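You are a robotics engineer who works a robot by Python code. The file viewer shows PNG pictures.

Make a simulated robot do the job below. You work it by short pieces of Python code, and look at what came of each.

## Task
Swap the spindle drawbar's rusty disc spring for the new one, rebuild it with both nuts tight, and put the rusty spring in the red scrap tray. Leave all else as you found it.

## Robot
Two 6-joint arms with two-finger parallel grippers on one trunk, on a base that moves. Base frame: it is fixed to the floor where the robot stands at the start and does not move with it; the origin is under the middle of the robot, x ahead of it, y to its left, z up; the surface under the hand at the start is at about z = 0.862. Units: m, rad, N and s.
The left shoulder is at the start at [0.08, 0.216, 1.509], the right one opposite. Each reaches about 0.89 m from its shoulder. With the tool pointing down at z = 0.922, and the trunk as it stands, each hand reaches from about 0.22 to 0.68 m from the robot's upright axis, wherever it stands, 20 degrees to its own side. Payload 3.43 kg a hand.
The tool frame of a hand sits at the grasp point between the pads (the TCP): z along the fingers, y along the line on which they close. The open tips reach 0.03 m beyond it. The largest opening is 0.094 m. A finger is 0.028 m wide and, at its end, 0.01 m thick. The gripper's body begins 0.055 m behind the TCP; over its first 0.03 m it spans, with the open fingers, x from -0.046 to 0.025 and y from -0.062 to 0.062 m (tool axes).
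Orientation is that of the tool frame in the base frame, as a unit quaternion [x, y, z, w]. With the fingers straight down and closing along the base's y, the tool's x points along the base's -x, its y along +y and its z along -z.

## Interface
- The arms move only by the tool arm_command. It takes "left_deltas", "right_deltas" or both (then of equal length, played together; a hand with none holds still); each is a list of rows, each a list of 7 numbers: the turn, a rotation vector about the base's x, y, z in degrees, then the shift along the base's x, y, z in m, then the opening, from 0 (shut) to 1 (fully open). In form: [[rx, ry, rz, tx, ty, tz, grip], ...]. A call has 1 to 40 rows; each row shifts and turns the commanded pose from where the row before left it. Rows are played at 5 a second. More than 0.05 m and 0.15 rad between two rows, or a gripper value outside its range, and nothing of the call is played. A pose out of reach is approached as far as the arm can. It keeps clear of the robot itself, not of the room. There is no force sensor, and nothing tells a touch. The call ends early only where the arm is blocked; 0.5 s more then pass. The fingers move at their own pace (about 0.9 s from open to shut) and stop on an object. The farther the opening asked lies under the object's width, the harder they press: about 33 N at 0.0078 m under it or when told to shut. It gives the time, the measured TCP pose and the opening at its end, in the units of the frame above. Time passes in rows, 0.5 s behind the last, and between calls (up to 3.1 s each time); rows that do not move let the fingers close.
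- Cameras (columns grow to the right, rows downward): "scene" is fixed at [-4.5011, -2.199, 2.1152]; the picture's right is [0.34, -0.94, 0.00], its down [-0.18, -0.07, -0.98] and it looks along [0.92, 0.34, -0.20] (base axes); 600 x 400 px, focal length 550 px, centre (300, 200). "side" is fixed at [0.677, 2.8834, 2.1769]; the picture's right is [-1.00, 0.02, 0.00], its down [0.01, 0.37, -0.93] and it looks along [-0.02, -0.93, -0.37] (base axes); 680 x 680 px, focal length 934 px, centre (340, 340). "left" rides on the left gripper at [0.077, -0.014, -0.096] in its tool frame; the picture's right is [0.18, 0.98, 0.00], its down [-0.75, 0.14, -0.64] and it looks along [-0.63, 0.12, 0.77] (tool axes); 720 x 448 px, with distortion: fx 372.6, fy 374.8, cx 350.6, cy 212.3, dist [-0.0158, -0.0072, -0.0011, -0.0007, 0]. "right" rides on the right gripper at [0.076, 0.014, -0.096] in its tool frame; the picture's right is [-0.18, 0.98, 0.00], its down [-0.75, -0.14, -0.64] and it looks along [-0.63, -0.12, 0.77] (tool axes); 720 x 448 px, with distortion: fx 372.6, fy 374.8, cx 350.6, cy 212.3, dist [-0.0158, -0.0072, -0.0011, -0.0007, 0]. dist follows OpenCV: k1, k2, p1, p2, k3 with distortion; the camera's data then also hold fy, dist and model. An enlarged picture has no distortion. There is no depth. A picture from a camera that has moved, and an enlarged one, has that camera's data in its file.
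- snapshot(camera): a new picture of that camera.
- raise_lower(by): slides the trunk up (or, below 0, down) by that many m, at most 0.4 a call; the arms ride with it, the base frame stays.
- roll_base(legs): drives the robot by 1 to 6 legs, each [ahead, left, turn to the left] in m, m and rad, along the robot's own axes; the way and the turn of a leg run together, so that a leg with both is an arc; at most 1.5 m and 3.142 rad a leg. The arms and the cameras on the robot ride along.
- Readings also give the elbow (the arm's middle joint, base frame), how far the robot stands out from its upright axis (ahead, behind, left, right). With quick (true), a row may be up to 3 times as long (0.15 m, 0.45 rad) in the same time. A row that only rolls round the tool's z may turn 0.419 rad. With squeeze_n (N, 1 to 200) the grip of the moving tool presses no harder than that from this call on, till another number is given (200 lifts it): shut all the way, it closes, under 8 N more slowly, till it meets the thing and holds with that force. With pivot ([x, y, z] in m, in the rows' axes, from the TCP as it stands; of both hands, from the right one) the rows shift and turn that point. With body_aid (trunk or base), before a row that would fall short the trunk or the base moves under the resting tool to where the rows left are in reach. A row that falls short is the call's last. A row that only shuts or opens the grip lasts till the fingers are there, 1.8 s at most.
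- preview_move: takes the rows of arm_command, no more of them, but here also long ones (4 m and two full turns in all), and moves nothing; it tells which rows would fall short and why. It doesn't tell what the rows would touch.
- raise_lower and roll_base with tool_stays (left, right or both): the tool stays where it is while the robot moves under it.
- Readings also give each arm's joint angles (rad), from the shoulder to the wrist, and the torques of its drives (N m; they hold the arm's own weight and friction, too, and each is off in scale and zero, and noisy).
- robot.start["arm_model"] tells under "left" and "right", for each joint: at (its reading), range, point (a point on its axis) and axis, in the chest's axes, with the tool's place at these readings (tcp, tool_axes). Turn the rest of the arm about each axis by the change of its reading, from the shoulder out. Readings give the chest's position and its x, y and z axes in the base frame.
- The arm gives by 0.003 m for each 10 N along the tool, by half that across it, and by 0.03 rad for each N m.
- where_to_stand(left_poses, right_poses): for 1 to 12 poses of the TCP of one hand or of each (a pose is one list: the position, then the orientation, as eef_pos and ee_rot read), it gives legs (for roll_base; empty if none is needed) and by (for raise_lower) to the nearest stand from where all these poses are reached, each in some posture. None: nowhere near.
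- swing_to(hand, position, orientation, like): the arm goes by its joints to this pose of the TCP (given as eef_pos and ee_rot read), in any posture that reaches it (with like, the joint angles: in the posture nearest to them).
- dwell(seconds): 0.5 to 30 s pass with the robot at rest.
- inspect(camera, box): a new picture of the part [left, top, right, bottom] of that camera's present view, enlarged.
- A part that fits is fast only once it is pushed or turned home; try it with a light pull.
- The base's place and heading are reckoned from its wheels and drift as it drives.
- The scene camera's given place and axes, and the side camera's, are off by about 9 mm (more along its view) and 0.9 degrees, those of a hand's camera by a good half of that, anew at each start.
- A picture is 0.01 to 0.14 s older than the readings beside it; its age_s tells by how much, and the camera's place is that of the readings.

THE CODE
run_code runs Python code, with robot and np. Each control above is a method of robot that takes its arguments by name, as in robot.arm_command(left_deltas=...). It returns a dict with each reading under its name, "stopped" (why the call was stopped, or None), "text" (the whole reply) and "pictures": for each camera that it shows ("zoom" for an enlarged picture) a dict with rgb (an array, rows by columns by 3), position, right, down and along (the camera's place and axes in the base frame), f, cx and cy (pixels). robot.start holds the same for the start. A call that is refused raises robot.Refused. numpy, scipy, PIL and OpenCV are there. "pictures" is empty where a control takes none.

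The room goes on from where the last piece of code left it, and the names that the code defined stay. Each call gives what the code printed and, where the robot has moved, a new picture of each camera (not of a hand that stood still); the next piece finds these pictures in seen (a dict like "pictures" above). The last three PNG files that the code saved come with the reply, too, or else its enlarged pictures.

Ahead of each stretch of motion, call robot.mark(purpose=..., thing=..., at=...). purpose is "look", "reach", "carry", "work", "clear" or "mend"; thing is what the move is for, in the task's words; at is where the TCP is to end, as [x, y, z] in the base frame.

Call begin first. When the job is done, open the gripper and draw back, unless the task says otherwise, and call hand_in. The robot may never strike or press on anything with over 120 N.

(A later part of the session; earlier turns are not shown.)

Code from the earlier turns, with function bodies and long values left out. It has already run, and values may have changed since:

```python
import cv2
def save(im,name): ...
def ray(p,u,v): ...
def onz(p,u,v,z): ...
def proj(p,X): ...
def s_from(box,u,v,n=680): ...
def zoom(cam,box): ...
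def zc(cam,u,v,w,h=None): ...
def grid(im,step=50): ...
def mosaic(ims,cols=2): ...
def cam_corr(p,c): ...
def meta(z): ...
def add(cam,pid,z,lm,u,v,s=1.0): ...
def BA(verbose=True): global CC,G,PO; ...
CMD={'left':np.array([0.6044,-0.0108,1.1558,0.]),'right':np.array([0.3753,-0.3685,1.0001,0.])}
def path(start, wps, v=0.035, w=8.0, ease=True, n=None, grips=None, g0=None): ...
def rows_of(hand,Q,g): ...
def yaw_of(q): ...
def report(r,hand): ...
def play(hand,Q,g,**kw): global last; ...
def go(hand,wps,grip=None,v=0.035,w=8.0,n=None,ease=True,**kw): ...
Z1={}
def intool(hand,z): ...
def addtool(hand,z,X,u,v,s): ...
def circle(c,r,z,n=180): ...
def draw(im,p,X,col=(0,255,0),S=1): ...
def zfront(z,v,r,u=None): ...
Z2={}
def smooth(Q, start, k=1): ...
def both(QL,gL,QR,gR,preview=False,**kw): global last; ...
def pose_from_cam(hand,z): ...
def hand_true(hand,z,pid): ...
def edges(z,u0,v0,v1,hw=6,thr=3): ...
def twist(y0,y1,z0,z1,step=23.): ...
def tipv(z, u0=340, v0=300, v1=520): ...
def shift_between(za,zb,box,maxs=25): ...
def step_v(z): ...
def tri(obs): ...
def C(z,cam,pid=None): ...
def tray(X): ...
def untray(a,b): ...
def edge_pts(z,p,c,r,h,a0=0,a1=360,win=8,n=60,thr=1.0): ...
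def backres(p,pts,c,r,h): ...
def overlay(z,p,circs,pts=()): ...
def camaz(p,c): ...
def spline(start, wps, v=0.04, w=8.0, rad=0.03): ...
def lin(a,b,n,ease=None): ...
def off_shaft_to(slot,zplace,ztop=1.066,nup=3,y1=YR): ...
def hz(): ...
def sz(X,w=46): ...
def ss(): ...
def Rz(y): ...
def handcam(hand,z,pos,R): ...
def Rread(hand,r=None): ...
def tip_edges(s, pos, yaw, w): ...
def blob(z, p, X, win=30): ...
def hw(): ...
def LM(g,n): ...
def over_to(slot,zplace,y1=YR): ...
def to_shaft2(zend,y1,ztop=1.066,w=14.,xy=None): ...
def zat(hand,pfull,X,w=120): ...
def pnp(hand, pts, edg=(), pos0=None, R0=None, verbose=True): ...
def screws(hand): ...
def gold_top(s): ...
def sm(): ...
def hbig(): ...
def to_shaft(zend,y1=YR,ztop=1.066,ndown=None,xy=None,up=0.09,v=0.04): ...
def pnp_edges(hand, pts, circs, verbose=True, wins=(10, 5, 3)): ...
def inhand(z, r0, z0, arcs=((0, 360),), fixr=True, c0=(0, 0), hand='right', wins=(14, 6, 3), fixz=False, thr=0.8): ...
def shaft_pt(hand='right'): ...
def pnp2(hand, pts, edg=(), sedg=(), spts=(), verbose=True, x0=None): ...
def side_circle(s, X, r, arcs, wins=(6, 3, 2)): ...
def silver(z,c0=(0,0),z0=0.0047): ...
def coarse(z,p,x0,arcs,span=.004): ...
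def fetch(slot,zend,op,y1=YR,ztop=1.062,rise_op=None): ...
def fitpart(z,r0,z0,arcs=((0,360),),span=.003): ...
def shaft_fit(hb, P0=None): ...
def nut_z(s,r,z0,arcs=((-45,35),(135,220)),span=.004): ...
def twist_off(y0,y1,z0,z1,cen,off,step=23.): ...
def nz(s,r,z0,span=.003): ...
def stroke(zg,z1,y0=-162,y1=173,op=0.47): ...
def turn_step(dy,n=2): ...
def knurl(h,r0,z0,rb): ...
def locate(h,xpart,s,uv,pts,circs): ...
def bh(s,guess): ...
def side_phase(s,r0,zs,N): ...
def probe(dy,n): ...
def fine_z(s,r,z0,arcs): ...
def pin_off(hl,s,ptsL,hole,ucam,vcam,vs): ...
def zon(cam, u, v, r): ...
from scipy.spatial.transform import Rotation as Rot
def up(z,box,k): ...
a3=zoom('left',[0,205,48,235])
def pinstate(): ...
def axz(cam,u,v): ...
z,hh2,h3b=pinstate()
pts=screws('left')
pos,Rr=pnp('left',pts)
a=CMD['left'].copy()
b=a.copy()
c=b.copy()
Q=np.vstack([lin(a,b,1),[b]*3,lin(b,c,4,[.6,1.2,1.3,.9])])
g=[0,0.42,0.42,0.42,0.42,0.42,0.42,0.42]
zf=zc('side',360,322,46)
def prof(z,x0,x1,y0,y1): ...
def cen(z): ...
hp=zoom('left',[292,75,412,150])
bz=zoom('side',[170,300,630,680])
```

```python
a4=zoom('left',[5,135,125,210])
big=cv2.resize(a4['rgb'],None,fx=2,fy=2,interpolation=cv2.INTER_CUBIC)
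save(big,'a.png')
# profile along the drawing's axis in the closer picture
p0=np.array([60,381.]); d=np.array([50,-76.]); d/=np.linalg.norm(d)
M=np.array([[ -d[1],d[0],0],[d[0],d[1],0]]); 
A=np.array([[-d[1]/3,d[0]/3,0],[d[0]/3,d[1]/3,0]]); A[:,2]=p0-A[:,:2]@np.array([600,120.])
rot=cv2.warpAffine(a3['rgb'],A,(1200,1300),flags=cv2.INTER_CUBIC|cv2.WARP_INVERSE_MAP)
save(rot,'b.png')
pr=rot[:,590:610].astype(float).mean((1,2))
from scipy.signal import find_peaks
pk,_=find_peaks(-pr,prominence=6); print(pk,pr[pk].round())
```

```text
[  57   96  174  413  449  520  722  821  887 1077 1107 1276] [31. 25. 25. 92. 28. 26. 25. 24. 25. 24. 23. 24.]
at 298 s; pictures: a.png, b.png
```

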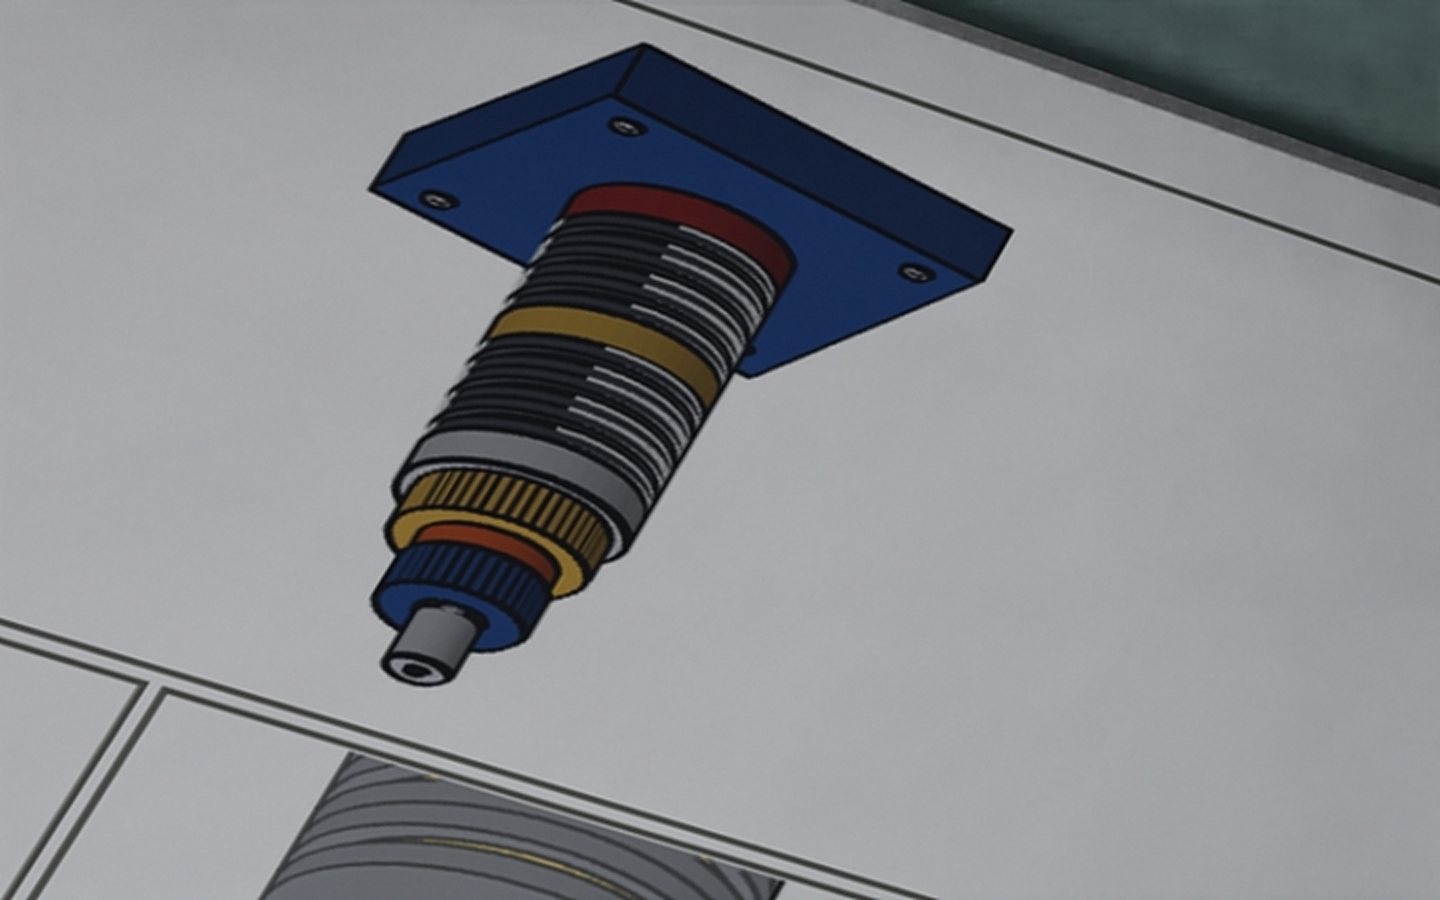

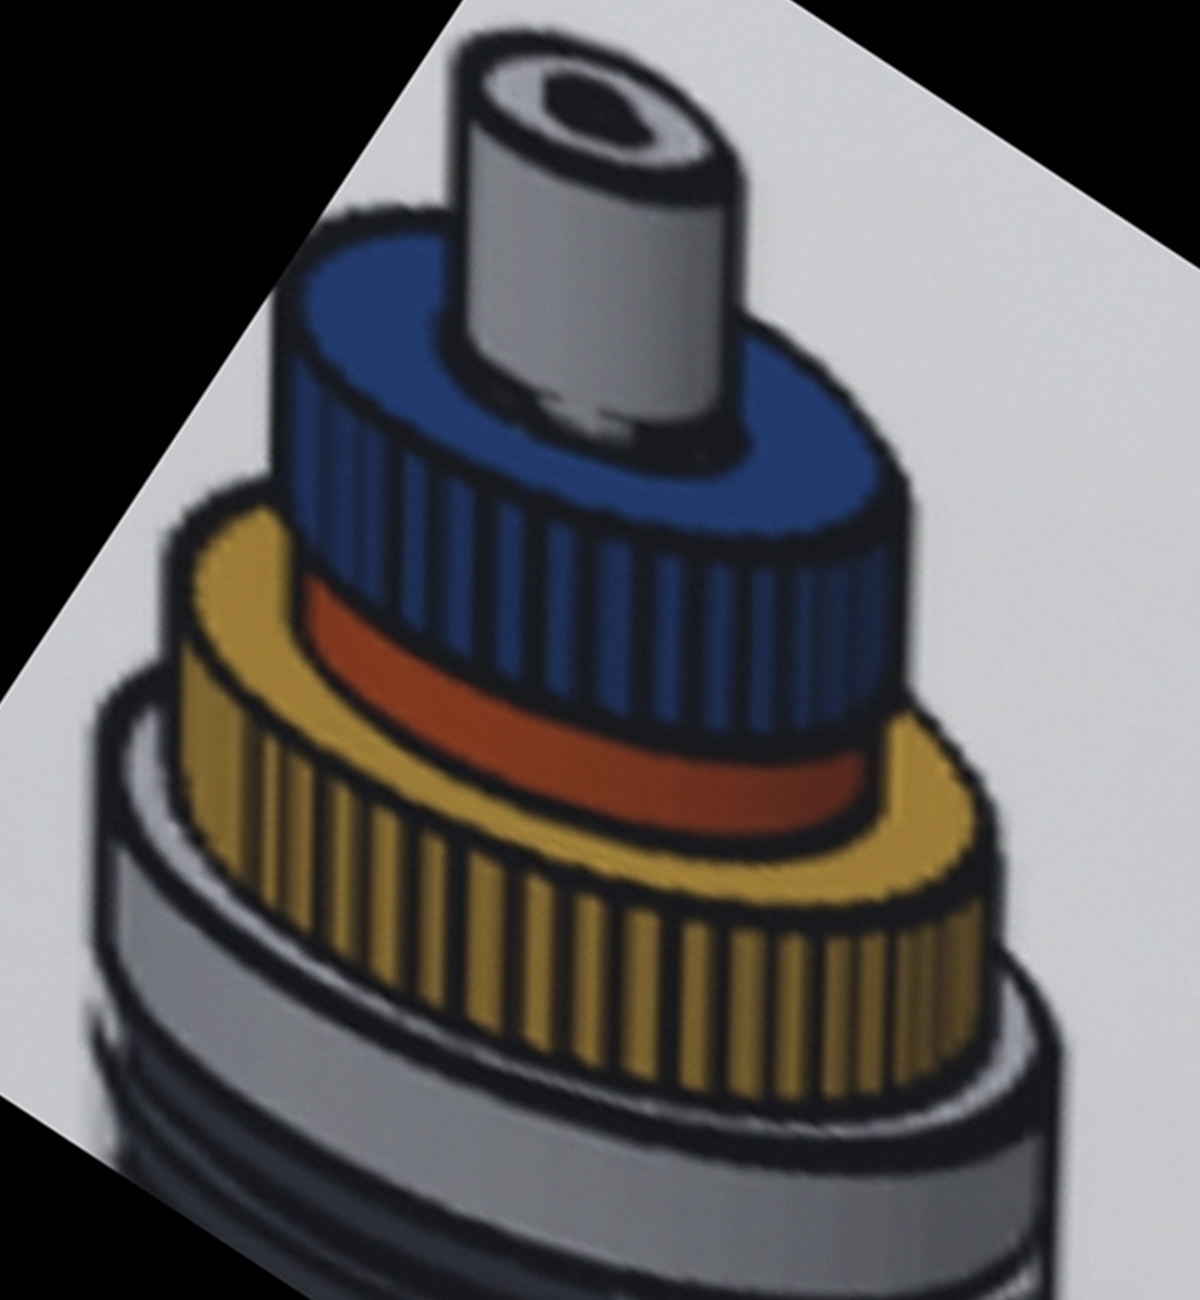

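```python
robot.mark(purpose='work',thing='pin: press it the last half millimetre to its height',at=[0.5437,-0.1712,1.069])
a=CMD['left'].copy()
Q=np.array([[0.5437,-0.1706,zz_,0] for zz_ in [1.097,1.092,1.086,1.079,1.074,1.070,1.0678,1.0665]])
r=play('left',Q,0.0)
def gap(zz):
    p=prof(zz,342,356,440,466); gr=np.diff(p); j=gr.argmin(); return 440+j+0.5+0.5*(gr[j-1]-gr[j+1])/(gr[j-1]-2*gr[j]+gr[j+1])
zg=zc('side',360,322,46); print('head above start mm',(gap(Z1['s'])-gap(zg))/3.92)
save(mosaic([up(zg,(290,345,410,475),4),up(zf,(290,345,410,475),4),up(Z1['s'],(290,345,410,475),4)],3),'a.png')
```

```text
t=299.6 left cmd=[ 0.5437 -0.1706  1.0665  0.    ] meas-cmd(mm)=[0.3 1.  2.4] dyaw=0.11 ax=[-0.002 -0.002] w=0.0003 stop=None
   q [-0.691, 0.789, 0.0, 0.881, 0.002, -1.67, 0.695] tau [-1.93, 15.63, 1.22, 9.39, 0.06, -0.28, 0.11] base [-0.0002, -0.0026, 0.001] chest [0.0002, -0.0005, 1.508]
head above start mm 0.5726155045351499
at 300 s; pictures: scene, left, side, a.png
```

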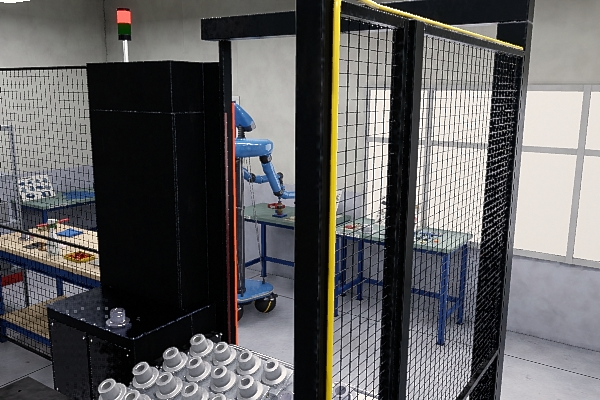

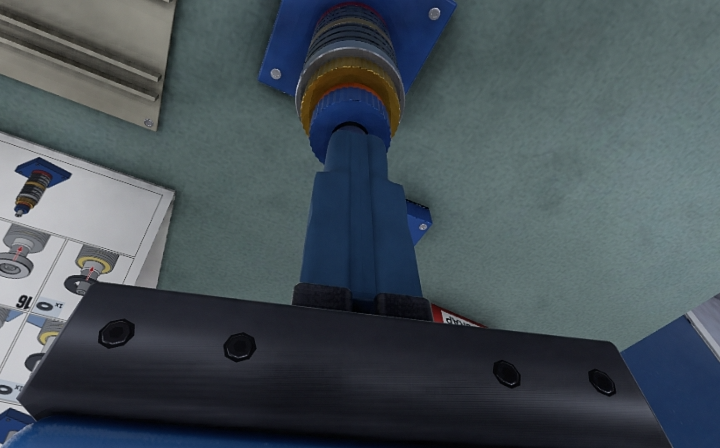

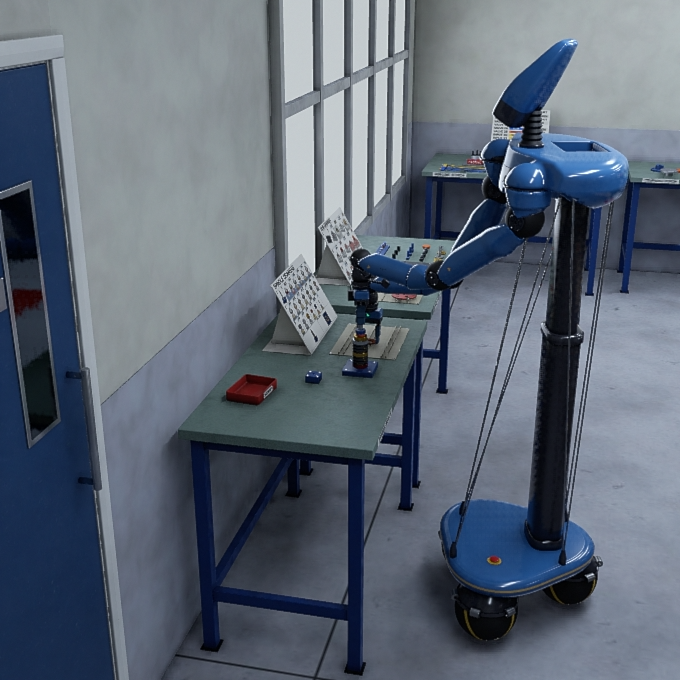

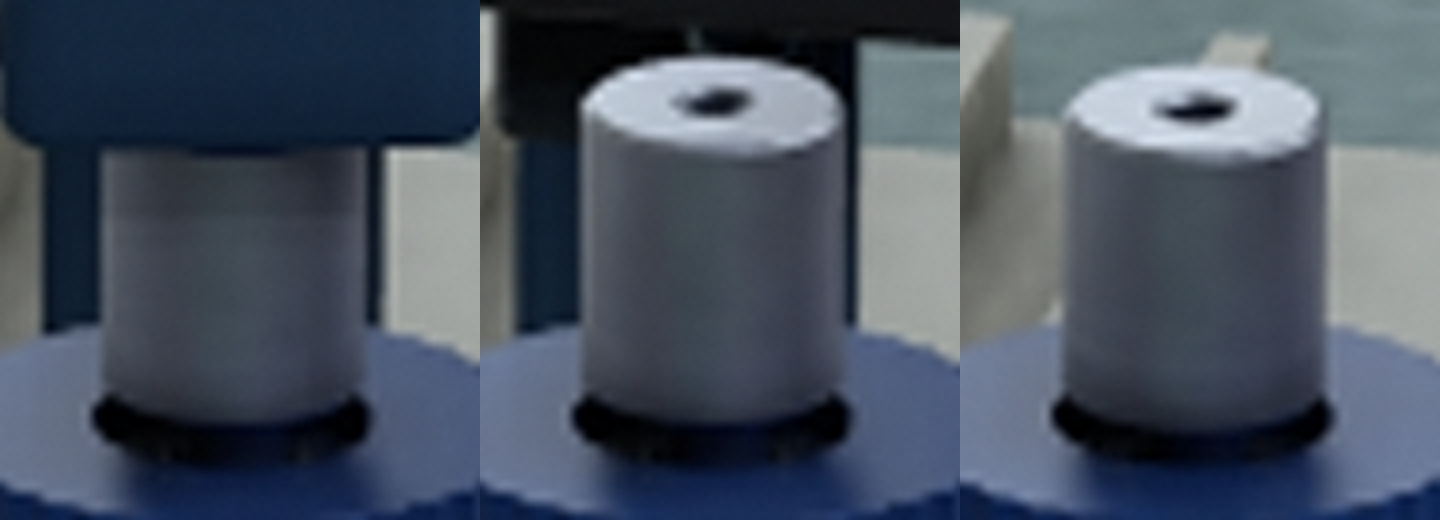

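```python
for step in [0.0016,0.0008,0.0008,0.0008]:
    b=CMD['left'].copy(); b[2]-=step
    r=play('left',[b],0.0)
    zg=zc('side',360,322,46); e_=(gap(Z1['s'])-gap(zg))/3.92; print('head above start mm',e_)
    if e_<0.15 or r['stopped']: break
save(mosaic([up(zg,(290,345,410,475),4),up(zf,(290,345,410,475),4),up(Z1['s'],(290,345,410,475),4)],3),'a.png')
```

```text
t=300.0 left cmd=[ 0.5437 -0.1706  1.0649  0.    ] meas-cmd(mm)=[0.2 0.9 4. ] dyaw=0.23 ax=[0. 0.] w=0.0003 stop=None
   q [-0.693, 0.789, 0.0, 0.88, 0.0, -1.669, 0.696] tau [-1.92, 13.89, 1.39, 7.91, 0.08, -0.09, 0.07] base [-0.0002, -0.0026, 0.001] chest [0.0002, -0.0005, 1.508]
head above start mm 0.5879947745227104
t=300.5 left cmd=[ 0.5437 -0.1706  1.0641  0.    ] meas-cmd(mm)=[0.2 0.9 4.3] dyaw=0.23 ax=[0. 0.] w=0.0003 stop=None
   q [-0.693, 0.791, 0.0, 0.876, 0.0, -1.667, 0.696] tau [-2.04, 13.68, 1.3, 7.65, 0.2, -0.1, 0.06] base [-0.0002, -0.0026, 0.001] chest [-0.0, -0.0003, 1.508]
head above start mm 0.4894836291954793
t=300.9 left cmd=[ 0.5437 -0.1706  1.0633  0.    ] meas-cmd(mm)=[0.1 0.8 4.4] dyaw=0.11 ax=[0. 0.] w=0.0003 stop=None
   q [-0.693, 0.792, 0.0, 0.869, 0.0, -1.663, 0.695] tau [-0.83, 13.88, 1.24, 7.99, 0.04, 0.13, 0.01] base [-0.0002, -0.0026, 0.001] chest [-0.0003, -0.0003, 1.5079]
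head above start mm -0.18272522824918908
at 301 s; pictures: scene, side, a.png
```

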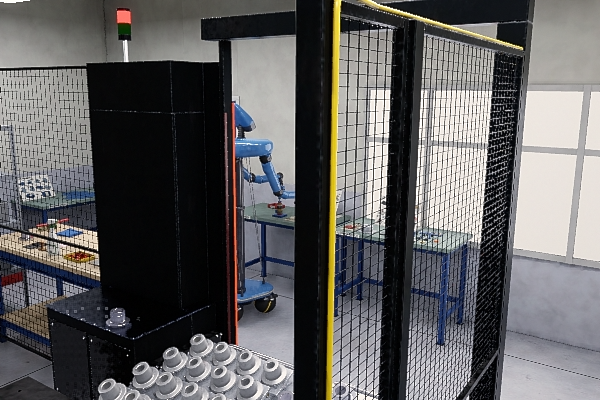

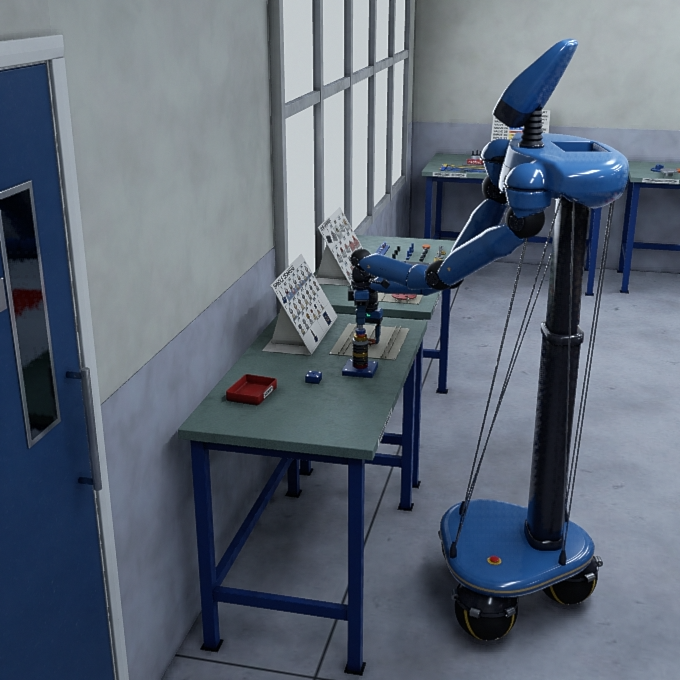

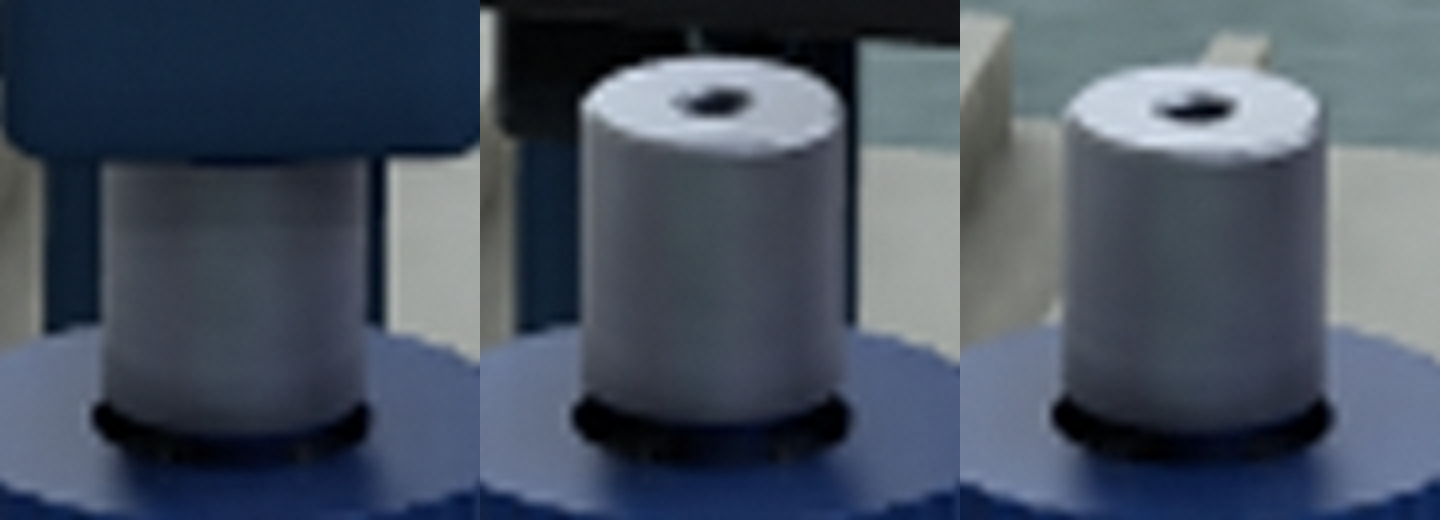

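```python
cb=C(bz,'side')
for n,(u,v,z_) in dict(FL=(299,341,.862),FR=(380,148,.862),BL=(12,311,.862),footFL=(273,665,0),footFR=(348,426,0),footBL=(62,630,0),footBR=(183,405,0),wheelL=(467,580,.1),wheelB=(592,532,.1),rodL=(418,497,.3),rodR=(433,433,.3),basefront=(405,470,.28)).items():
    print(n,onz(cb,u,v,z_).round(3))
tz=zc('side',252,388,40); save(tz['rgb'],'a.png'); print(tz['f'],tz['cx'],tz['cy'])
def quat(yaw): return (Rot.from_euler('z',yaw,degrees=True)*Rot.from_quat([0,1,0,0])).as_quat().tolist()
print(quat(-104.4),last['right_ee_rot'])
for yaw in(-104.4,-60,-20):
    print(yaw,robot.where_to_stand(right_poses=[[0.895,0.015,0.90]+quat(yaw),[0.895,0.015,1.0]+quat(yaw)])['text'])
import json
print(json.dumps(robot.start['arm_model']['right']))
print(robot.start['text'])
```

```text
FL [0.533 0.428 0.862]
FR [ 0.249 -0.689  0.862]
BL [1.127 0.282 0.862]
footFL [0.579 0.366 0.   ]
footFR [ 0.319 -0.65   0.   ]
footBL [1.071 0.236 0.   ]
footBR [ 0.81  -0.781  0.   ]
wheelL [0.114 0.202 0.1  ]
wheelB [-0.228  0.022  0.1  ]
rodL [0.233 0.153 0.3  ]
rodR [ 0.157 -0.125  0.3  ]
basefront [0.244 0.01  0.28 ]
14946.3 1748.0 -428.0
[0.7901550123756904, 0.6129070536529765, 0.0, 0.0] [0.792, 0.611, -0.001, 0.001]
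-104.4 legs: [[0.225, 0.075, 0.0], [0.0, 0.0, 0.524]]
by: -0.1
-60 legs: [[0.225, 0.075, 0.0], [0.0, 0.0, 0.524]]
by: -0.1
-20 legs: [[0.225, 0.075, 0.0], [0.0, 0.0, 0.524]]
by: -0.1
{"at": [0.47822, -0.05166, 0.0, 1.92807, 0.00122, -1.87536, -0.477], "range": [[-1.8675, 1.8675], [-1.15192, 2.16421], [0.0, 0.0], [0.03491, 2.56563], [-2.86234, 2.86234], [-2.00713, 2.00713], [-3.00197, 3.00197]], "point": [[0.0796, -0.2155, 0.1021], [0.0797, -0.2155, 0.0002], [0.0747, -0.2129, -0.1083], [0.096, -0.2239, -0.3636], [0.1919, -0.2737, -0.3683], [0.3747, -0.3684, -0.3033], [0.3748, -0.3684, -0.3733]], "axis": [[0.0002, -0.0001, -1.0], [-0.4602, -0.8878, 0.0], [0.0, 0.0, 0.0], [-0.4602, -0.8878, 0.0], [0.8466, -0.4388, 0.3012], [-0.4598, -0.888, -0.0013], [0.0018, 0.0005, -1.0]], "slides": [false, false, false, false, false, false, false], "tcp": [0.3751, -0.3683, -0.5083], "tool_axes": [[-1.0, 0.0007, -0.0018], [0.0007, 1.0, 0.0005], [0.0018, 0.0005, -1.0]]}
clock: 0.0
left_eef_pos: [0.6047, -0.0096, 1.1558]
left_ee_rot: [0.0, 1.0, -0.001, 0.0]
left_width: 0.0939
left_joint angles: [-0.407, 0.721, 0.0, 1.281, 0.0, -2.004, 0.407]
left_joint torques: [-0.88, 16.13, 1.25, 10.75, -0.25, -0.3, 0.06]
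left_elbow: [0.3236, 0.111, 1.2623]
right_eef_pos: [0.3758, -0.3681, 1.0001]
right_ee_rot: [-0.001, 1.0, -0.001, 0.001]
right_width: 0.094
right_joint angles: [0.478, -0.052, 0.0, 1.929, 0.002, -1.876, -0.476]
right_joint torques: [0.55, 7.54, 0.07, 7.46, -0.09, -0.06, -0.05]
right_elbow: [0.0951, -0.2221, 1.1455]
trunk travel left (down, up): [-0.84, 0.0]
robot x, y, heading: [-0.0002, -0.0026, 0.001]
stands out: [0.656, 0.332, 0.307, 0.431]
chest position: [0.0002, -0.0008, 1.5083]
chest axes: [[1.0, 0.0, -0.0002], [0.0, 1.0, 0.0001], [0.0002, -0.0001, 1.0]]
at 301 s; pictures: scene, side, a.png
```

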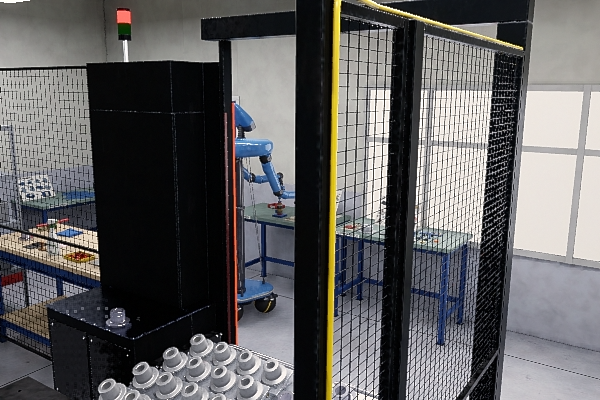

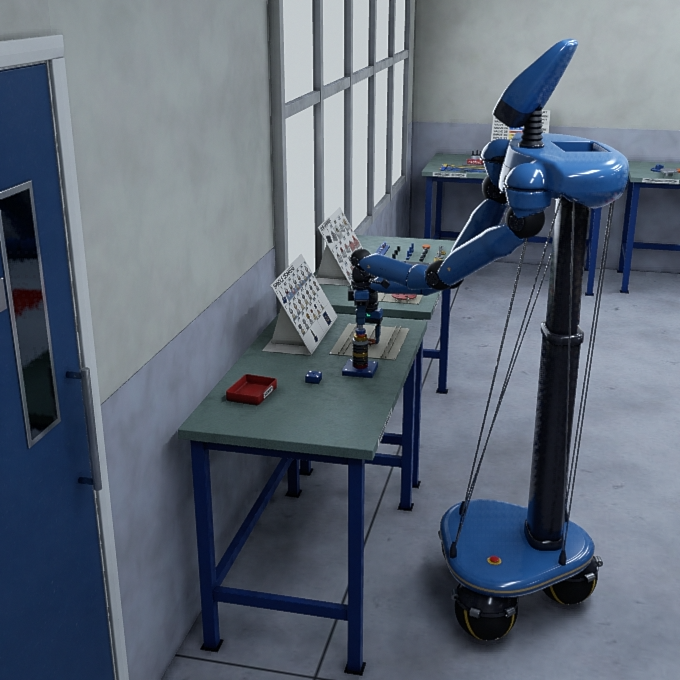

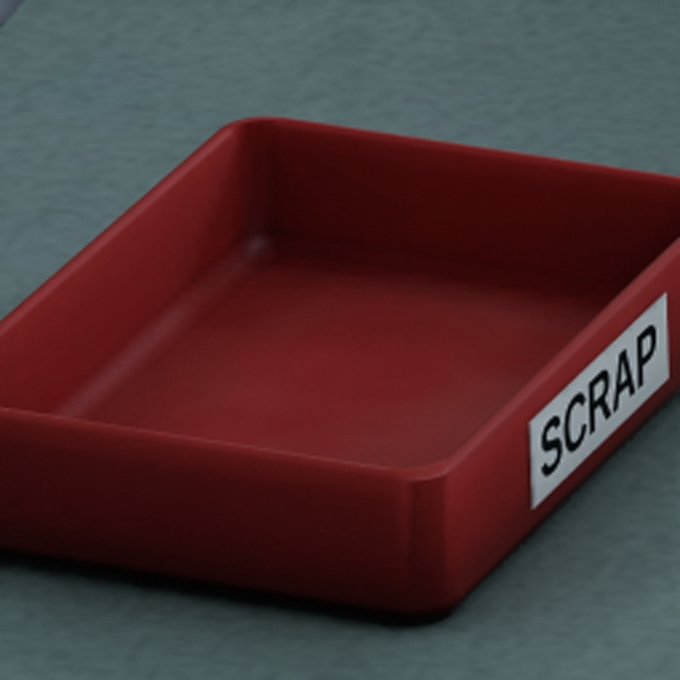

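```python
r1=zoom('side',[400,130,660,650]); r2=zoom('scene',[200,130,350,330])
save(r1['rgb'],'a.png'); save(cv2.resize(r2['rgb'],None,fx=2,fy=2,interpolation=cv2.INTER_CUBIC),'b.png')
print(r1['rgb'].shape,r1['f'],r1['cx'],r1['cy'],r2['rgb'].shape,r2['f'],r2['cx'],r2['cy'])
r3=zoom('side',[210,245,360,415]); save(r3['rgb'],'c.png'); print(r3['f'],r3['cx'],r3['cy'])
print(CC.keys())
```

```text
(680, 680, 3) 1221.6 235.4 274.6 (400, 600, 3) 1099.0 350.0 140.0
3736.6 560.0 380.0
dict_keys(['side', 'left', 'right'])
at 301 s; pictures: a.png, b.png, c.png
```

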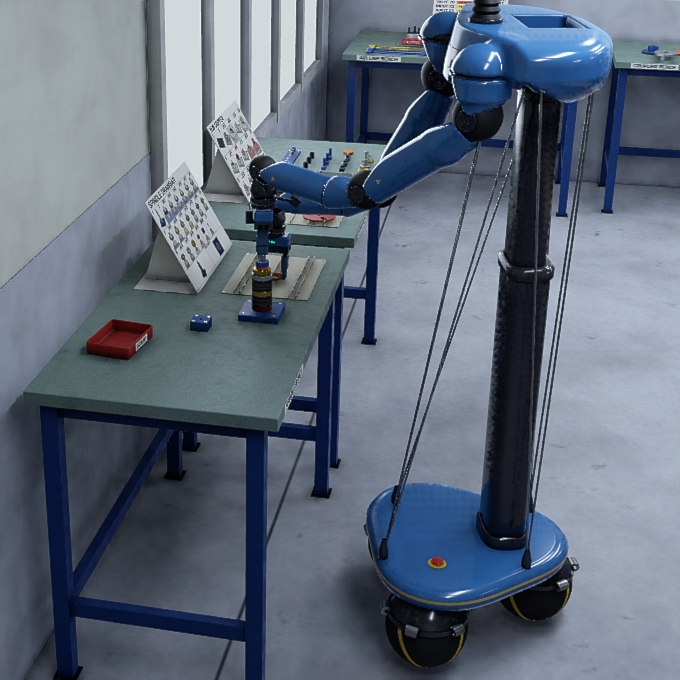

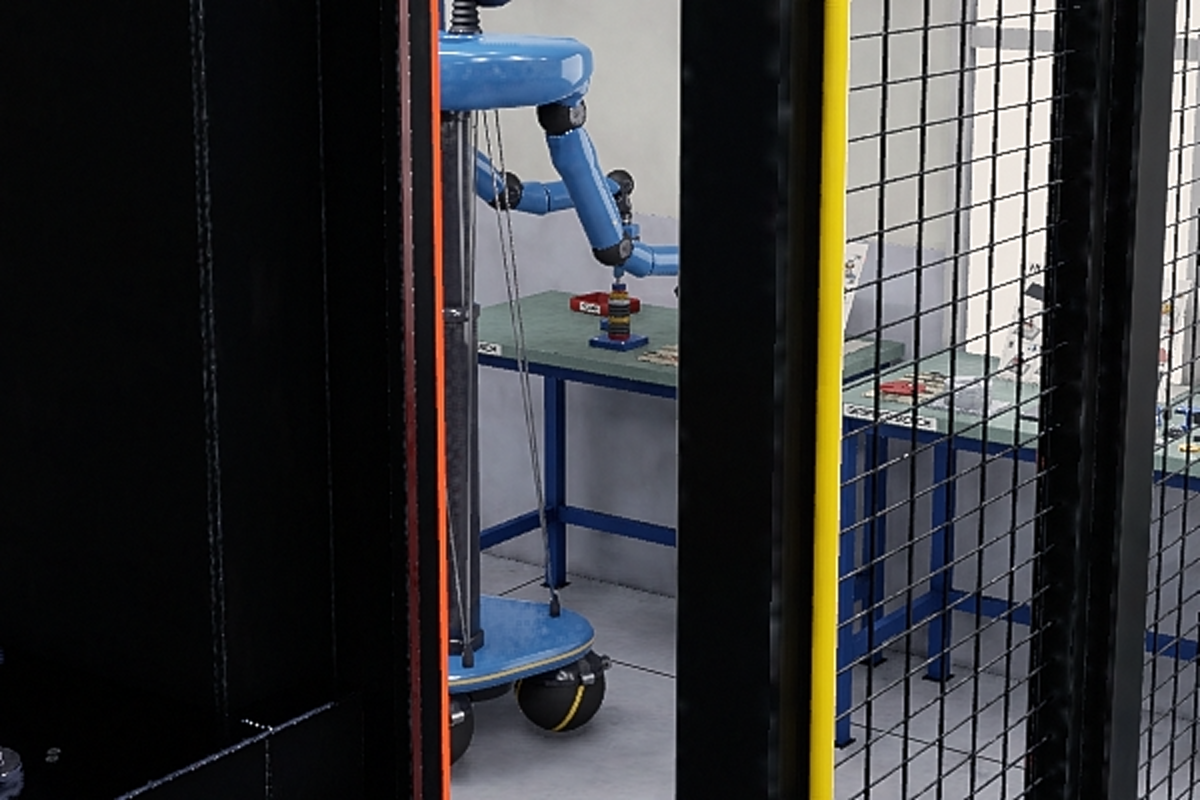

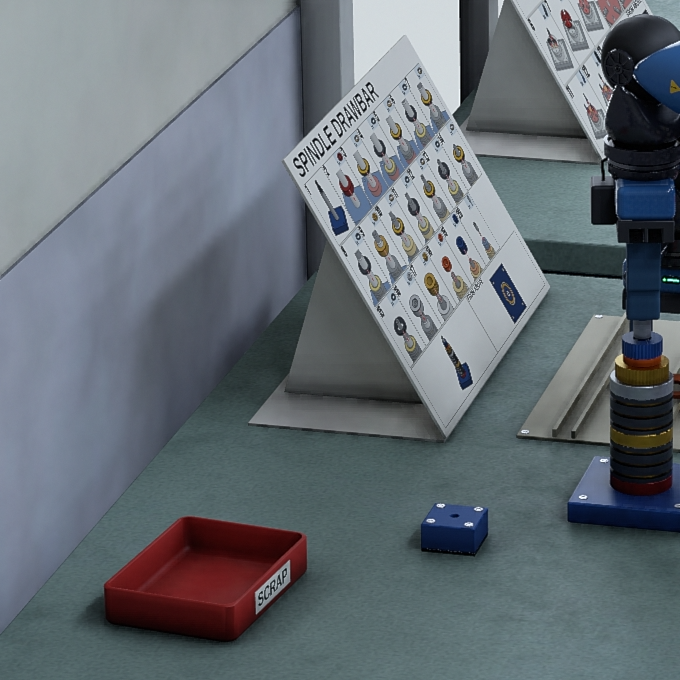

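```python
c1=C(r1,'side')
def wire(p,q,y,z):
    o,d1=ray(c1,*p); _,d2=ray(c1,*q); n=np.cross(d1,d2); return o[0]-(n[1]*(y-o[1])+n[2]*(z-o[2]))/n[0]
for y in(-0.18,-0.12,-0.06): print('far wire y',y,[round(wire((399,485),(478,145),y,z_),3) for z_ in(.3,.78,.86)])
for y in(0.06,0.12,0.18): print('near wire y',y,[round(wire((387,540),(517,112),y,z_),3) for z_ in(.3,.78,.86)])
c3=C(r3,'side')
print('placard base',onz(c3,445,440,.863).round(3),onz(c3,250,423,.863).round(3),onz(c3,549,288,.866).round(3))
A_=onz(c3,445,440,.863); B_=onz(c3,250,423,.863); dd=(B_-A_); nn=np.array([-dd[1],dd[0],0])
o,d=ray(c3,284,160); print('placard top-left',(o+d*((A_-o)@nn)/(d@nn)).round(3))
print('tray bottom',[onz(c3,u,v,.862).round(3) for u,v in[(105,622),(234,642),(306,570)]])
for zr in(.892,.897): print('tray rim',zr,[onz(c3,u,v,zr).round(3) for u,v in[(102,587),(232,607),(309,534),(184,516)]])
# previews in the robot's own frame
def Rz(a): a=np.radians(a); return np.array([[np.cos(a),-np.sin(a)],[np.sin(a),np.cos(a)]])
for tgt in[(0.538,-0.478,0.895),(0.545,-0.485,0.895),(0.555,-0.49,0.895),(0.54,-0.42,1.07)]:
    d=np.array(tgt)-CMD['right'][:3]
    print(tgt,round(np.hypot(tgt[0]-.08,tgt[1]+.2155),3),robot.preview_move(right_deltas=[[0,0,0,*map(float,d),0]])['text'])
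```

```text
far wire y -0.18 [np.float64(0.144), np.float64(0.07), np.float64(0.058)]
far wire y -0.12 [np.float64(0.161), np.float64(0.086), np.float64(0.074)]
far wire y -0.06 [np.float64(0.177), np.float64(0.103), np.float64(0.09)]
near wire y 0.06 [np.float64(0.207), np.float64(0.103), np.float64(0.086)]
near wire y 0.12 [np.float64(0.225), np.float64(0.122), np.float64(0.105)]
near wire y 0.18 [np.float64(0.244), np.float64(0.141), np.float64(0.123)]
placard base [ 0.719 -0.322  0.863] [ 0.902 -0.368  0.863] [ 0.615 -0.723  0.866]
placard top-left [ 0.862 -0.358  1.125]
tray bottom [array([0.998, 0.067, 0.862]), array([0.889, 0.108, 0.862]), array([ 0.836, -0.034,  0.862])]
tray rim 0.892 [array([0.999, 0.063, 0.892]), array([0.89 , 0.105, 0.892]), array([ 0.833, -0.042,  0.892]), array([ 0.942, -0.083,  0.892])]
tray rim 0.897 [array([0.998, 0.074, 0.897]), array([0.889, 0.116, 0.897]), array([ 0.832, -0.031,  0.897]), array([ 0.941, -0.071,  0.897])]
(0.538, -0.478, 0.895) 0.528 every row is in reach
(0.545, -0.485, 0.895) 0.537 every row is in reach
(0.555, -0.49, 0.895) 0.549 every row is in reach
(0.54, -0.42, 1.07) 0.503 every row is in reach
at 301 s; pictures: scene, side
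```

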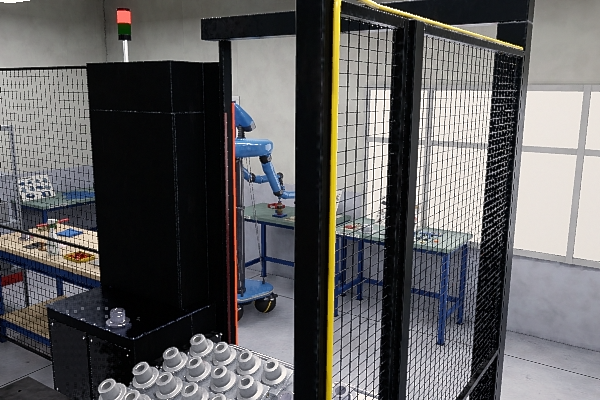

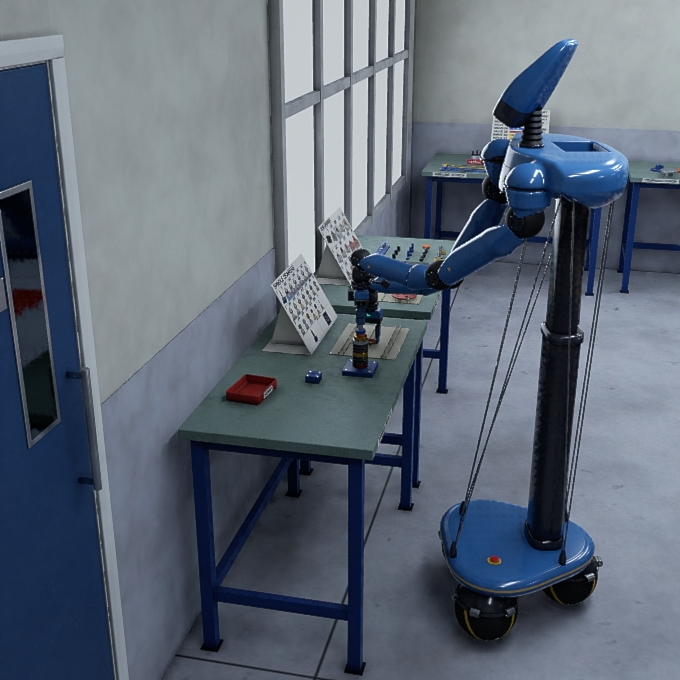

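```python
aL=CMD['left'].copy(); aR=CMD['right'].copy()
QL=spline(aL,[[aL[0],aL[1],1.105,0],[0.57,0.08,1.10,0]],v=0.033,rad=0.025)
gL=np.clip((np.arange(len(QL))-2)/5,0,1)
QR=spline(aR,[[aR[0],aR[1],0.945,aR[3]],[0.555,-0.39,1.03,-51]],v=0.02,w=7.0,rad=0.015)
print(len(QL),len(QR)); print(QL.round(3)); print(QR.round(3))
t=both(QL,gL,QR,0.0,preview=True); print(t)
if 'every row is in reach' in t:
    robot.mark(purpose='carry',thing='rusty spring: lift it for the way to the scrap tray (left hand draws clear of the drawbar)',at=[0.555,-0.39,1.03])
    r=both(QL,gL,QR,0.0)
    zf2=zc('side',360,322,46); print('pin head above start mm',(gap(Z1['s'])-gap(zf2))/3.92, cen(zf2),cen(Z1['s']))
    save(mosaic([zf2['rgb'],Z1['s']['rgb']]),'a.png')
```

```text
11 11
[[ 0.544 -0.171  1.074  0.   ]
 [ 0.544 -0.166  1.098  0.   ]
 [ 0.547 -0.137  1.104  0.   ]
 [ 0.55  -0.107  1.104  0.   ]
 [ 0.554 -0.077  1.103  0.   ]
 [ 0.557 -0.047  1.103  0.   ]
 [ 0.56  -0.016  1.102  0.   ]
 [ 0.563  0.014  1.101  0.   ]
 [ 0.566  0.044  1.101  0.   ]
 [ 0.569  0.069  1.1    0.   ]
 [ 0.57   0.08   1.1    0.   ]]
[[   0.504   -0.419    0.912 -104.4  ]
 [   0.504   -0.419    0.929 -104.4  ]
 [   0.507   -0.417    0.948 -101.175]
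 [   0.513   -0.413    0.961  -94.227]
 [   0.52    -0.409    0.972  -87.255]
 [   0.527   -0.406    0.983  -80.283]
 [   0.534   -0.402    0.994  -73.311]
 [   0.54    -0.398    1.006  -66.339]
 [   0.547   -0.394    1.017  -59.367]
 [   0.553   -0.391    1.026  -53.44 ]
 [   0.555   -0.39     1.03   -51.   ]]
every row is in reach
t=303.5 left cmd=[0.57 0.08 1.1  0.  ] meas-cmd(mm)=[ 0.7 -0.1 -1.4] dyaw=0.00 ax=[0.    0.002] w=0.094 stop=None
   q [-0.272, 0.494, 0.0, 1.503, -0.002, -1.998, 0.272] tau [-1.36, 13.83, 1.2, 10.44, -0.33, -0.32, 0.14] base [-0.0002, -0.0026, 0.001] chest [0.0008, -0.0005, 1.5085]
t=303.5 right cmd=[  0.555  -0.39    1.03  -51.   ] meas-cmd(mm)=[ 0.9  1.3 -1. ] dyaw=-0.18 ax=[-0.0009 -0.0018] w=0.0548 stop=None
   q [0.349, 0.44, 0.0, 1.363, 0.002, -1.803, 0.543] tau [0.67, 15.81, -0.06, 7.31, -0.02, 0.0, 0.04] base [-0.0002, -0.0026, 0.001] chest [0.0008, -0.0005, 1.5085]
pin head above start mm -0.06032100340136731 (np.float64(348.4115954481986), np.float64(371.4616189081782)) (np.float64(349.493469484683), np.float64(372.17006479628185))
at 303 s; pictures: scene, right, left, side, a.png
```

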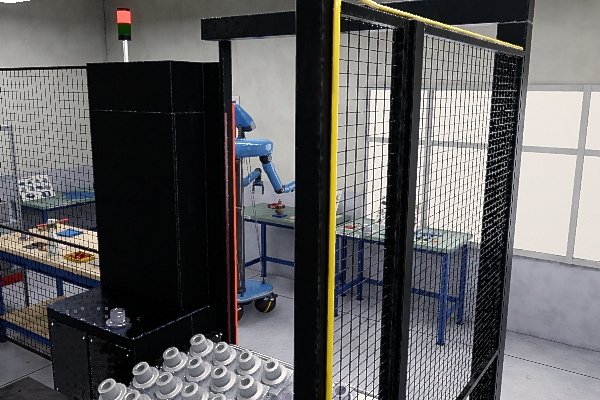

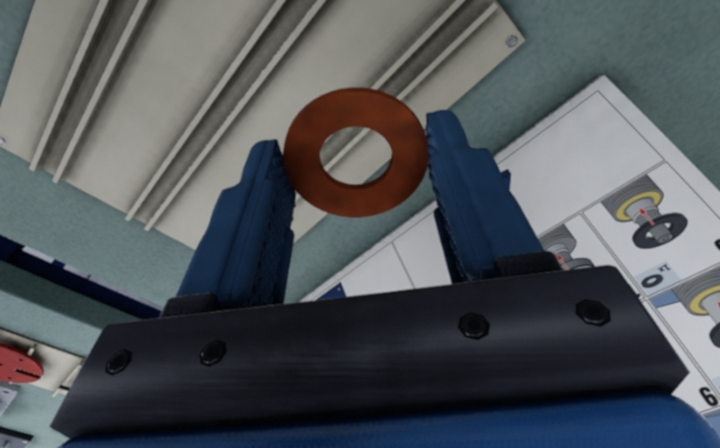

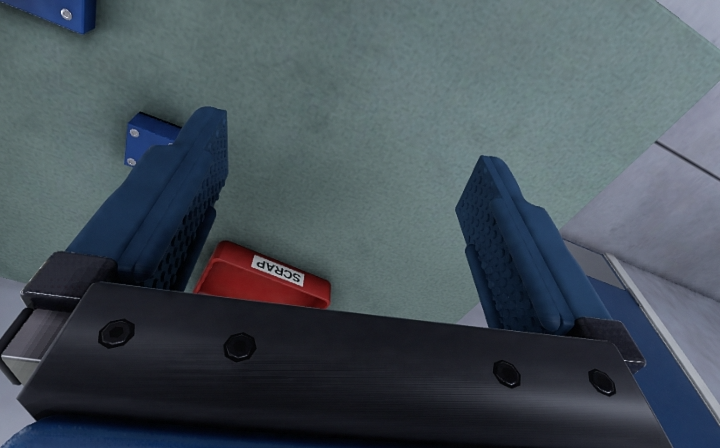

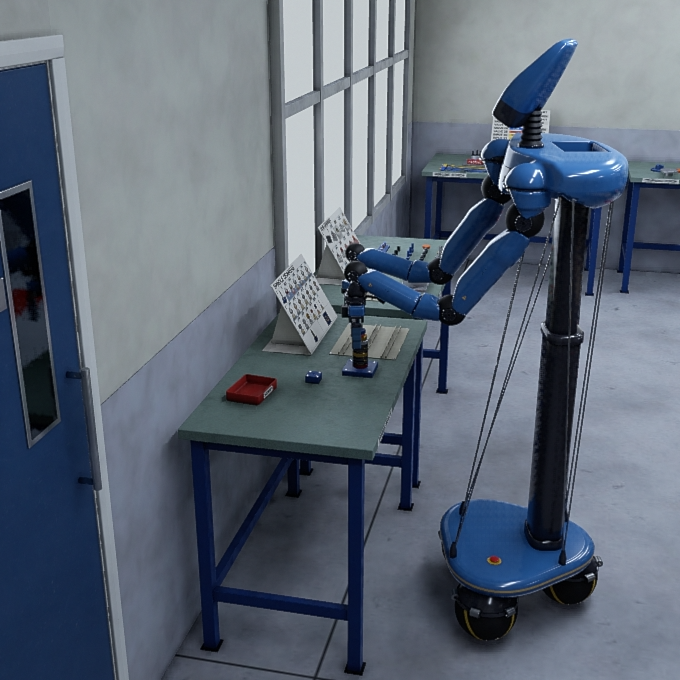

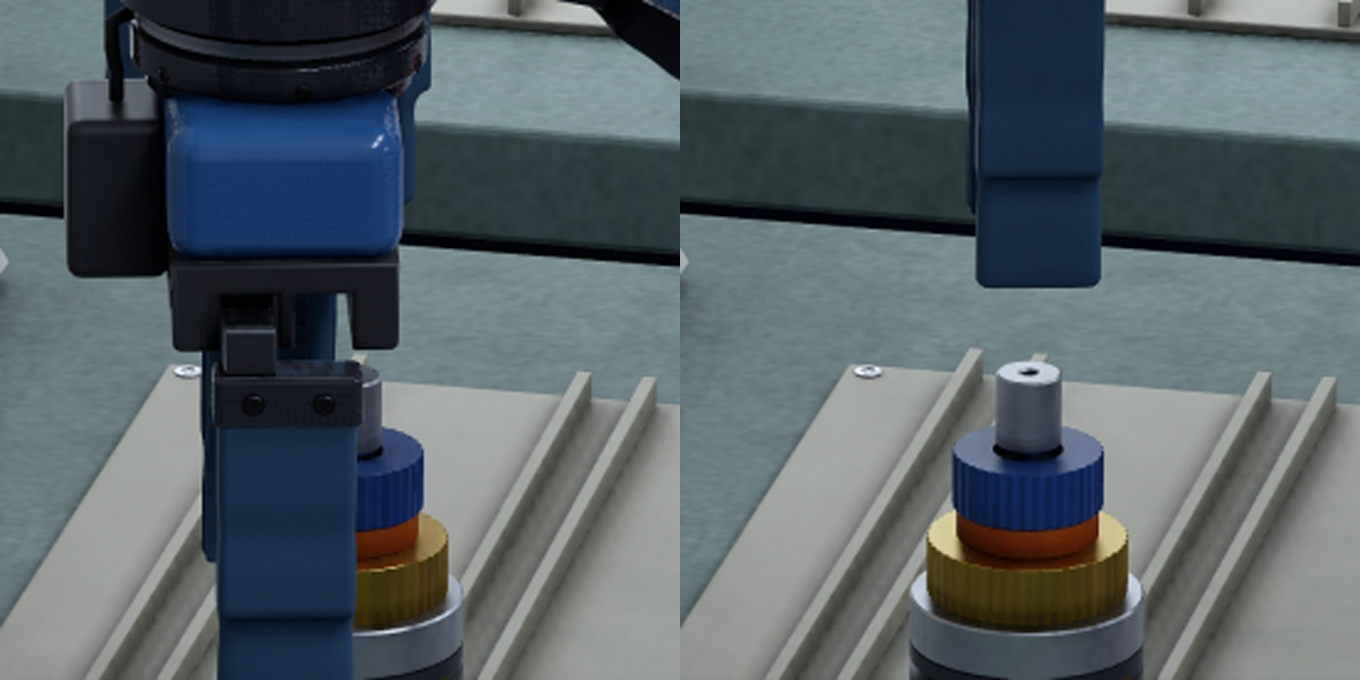

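```python
robot.mark(purpose='carry',thing='rusty spring: to above the red scrap tray',at=[0.876,0.04,1.03])
r=robot.roll_base(legs=[[0.222,0.048,0.5236]]); last=r
print(r['text'])
```

```text
clock: 306.5
left_eef_pos: [0.6567, 0.4544, 1.0993]
left_ee_rot: [-0.26, 0.966, 0.001, -0.001]
left_width: 0.094
left_joint angles: [-0.272, 0.496, 0.0, 1.501, -0.002, -1.998, 0.272]
left_joint torques: [-1.09, 13.17, 1.27, 11.13, -0.35, -0.25, 0.08]
left_elbow: [0.3631, 0.3813, 1.2061]
right_eef_pos: [0.8792, 0.0425, 1.027]
right_ee_rot: [0.185, 0.983, 0.001, -0.001]
right_width: 0.0548
right_joint angles: [0.349, 0.442, 0.0, 1.36, 0.002, -1.801, 0.545]
right_joint torques: [0.56, 15.73, -0.04, 7.85, 0.03, -0.01, -0.03]
right_elbow: [0.5662, -0.0106, 1.1946]
trunk travel left (down, up): [-0.84, 0.0]
robot x, y, heading: [0.2022, 0.0998, 0.521]
stands out: [0.618, 0.411, 0.375, 0.438]
chest position: [0.2032, 0.1012, 1.5079]
chest axes: [[0.866, 0.5001, 0.0006], [-0.5001, 0.866, 0.0005], [-0.0002, -0.0007, 1.0]]
at 306 s; pictures: scene, right, left, side
```

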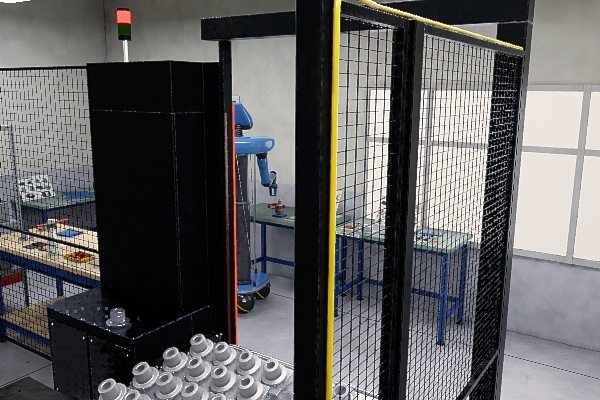

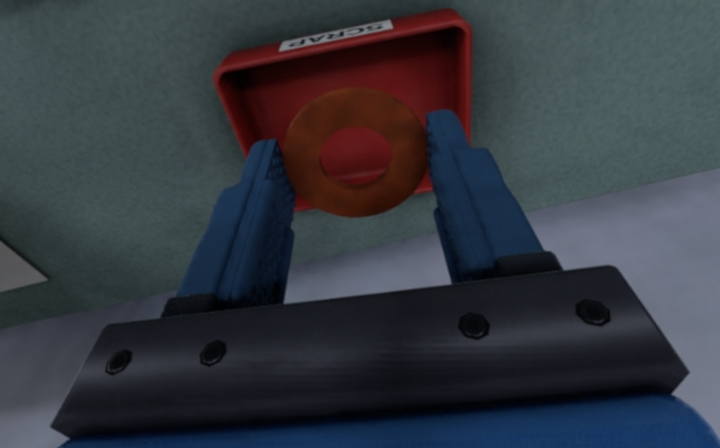

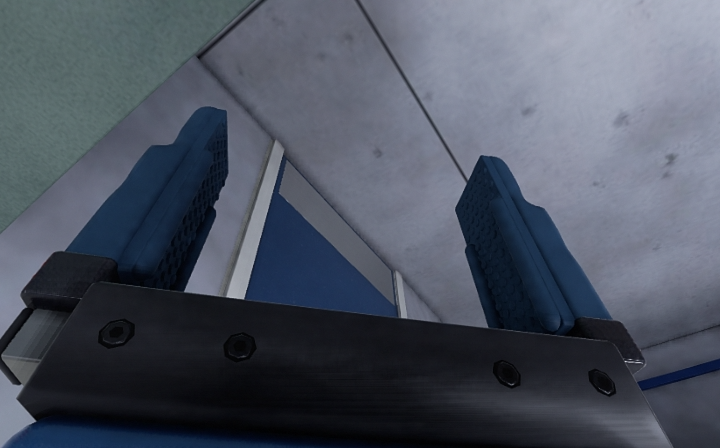

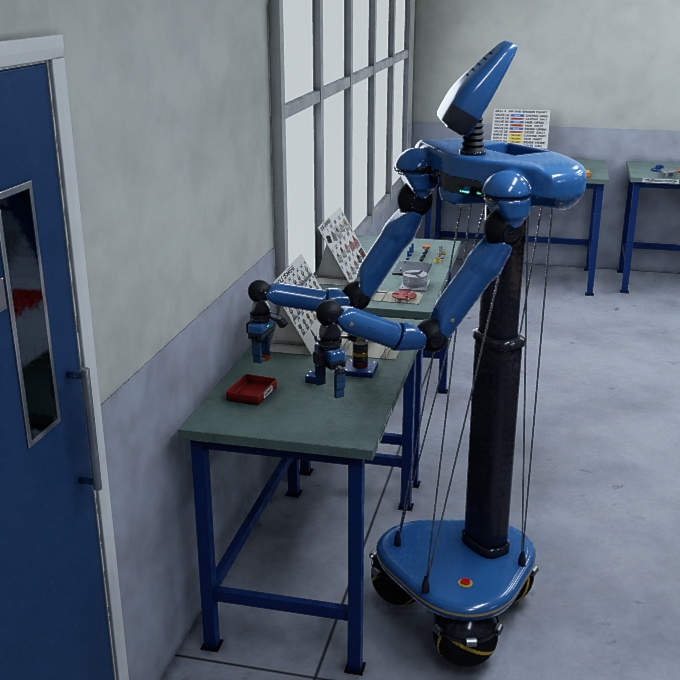

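```python
for h_ in('left','right'):
    y_,_=yaw_of(r[h_+'_ee_rot']); CMD[h_]=np.r_[r[h_+'_eef_pos'],y_]
print(CMD)
pr_=seen['right']; cr=C(pr_,'right')
for n,(u,v) in dict(nearR=(214,70),nearL=(470,22),farmid=(360,201),far2=(425,191),far1=(300,209)).items():
    print(n,[onz(cr,u,v,zr).round(4) for zr in(.890,.894)])
sz_=zoom('side',[215,300,315,410]); cs=C(sz_,'side')
im=sz_['rgb'].copy()
u,v=proj(cs,CMD['right'][:3]-[0,0,0.027])[0]; cv2.circle(im,(int(u),int(v)),3,(0,255,0),-1)
hz_=zoom('right',[190,0,500,230])
save(mosaic([im,hz_['rgb']]),'a.png')
T=np.array([0.908,0.014,0.897]); d=T-CMD['right'][:3]
print(robot.preview_move(right_deltas=[[0,0,0,*map(float,d),0]])['text'])
```

```text
{'left': array([ 0.6567,  0.4544,  1.0993, 30.1284]), 'right': array([  0.8792,   0.0425,   1.027 , -21.3168])}
nearR [array([ 0.8348, -0.0313,  0.89  ]), array([ 0.8344, -0.0294,  0.894 ])]
nearL [array([0.8932, 0.1152, 0.89  ]), array([0.8918, 0.1146, 0.894 ])]
farmid [array([ 0.9725, -0.0069,  0.89  ]), array([ 0.9697, -0.0053,  0.894 ])]
far2 [array([0.9912, 0.0418, 0.89  ]), array([0.9881, 0.0425, 0.894 ])]
far1 [array([ 0.9535, -0.0527,  0.89  ]), array([ 0.9511, -0.0504,  0.894 ])]
every row is in reach
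at 306 s; pictures: scene, side, a.png
```

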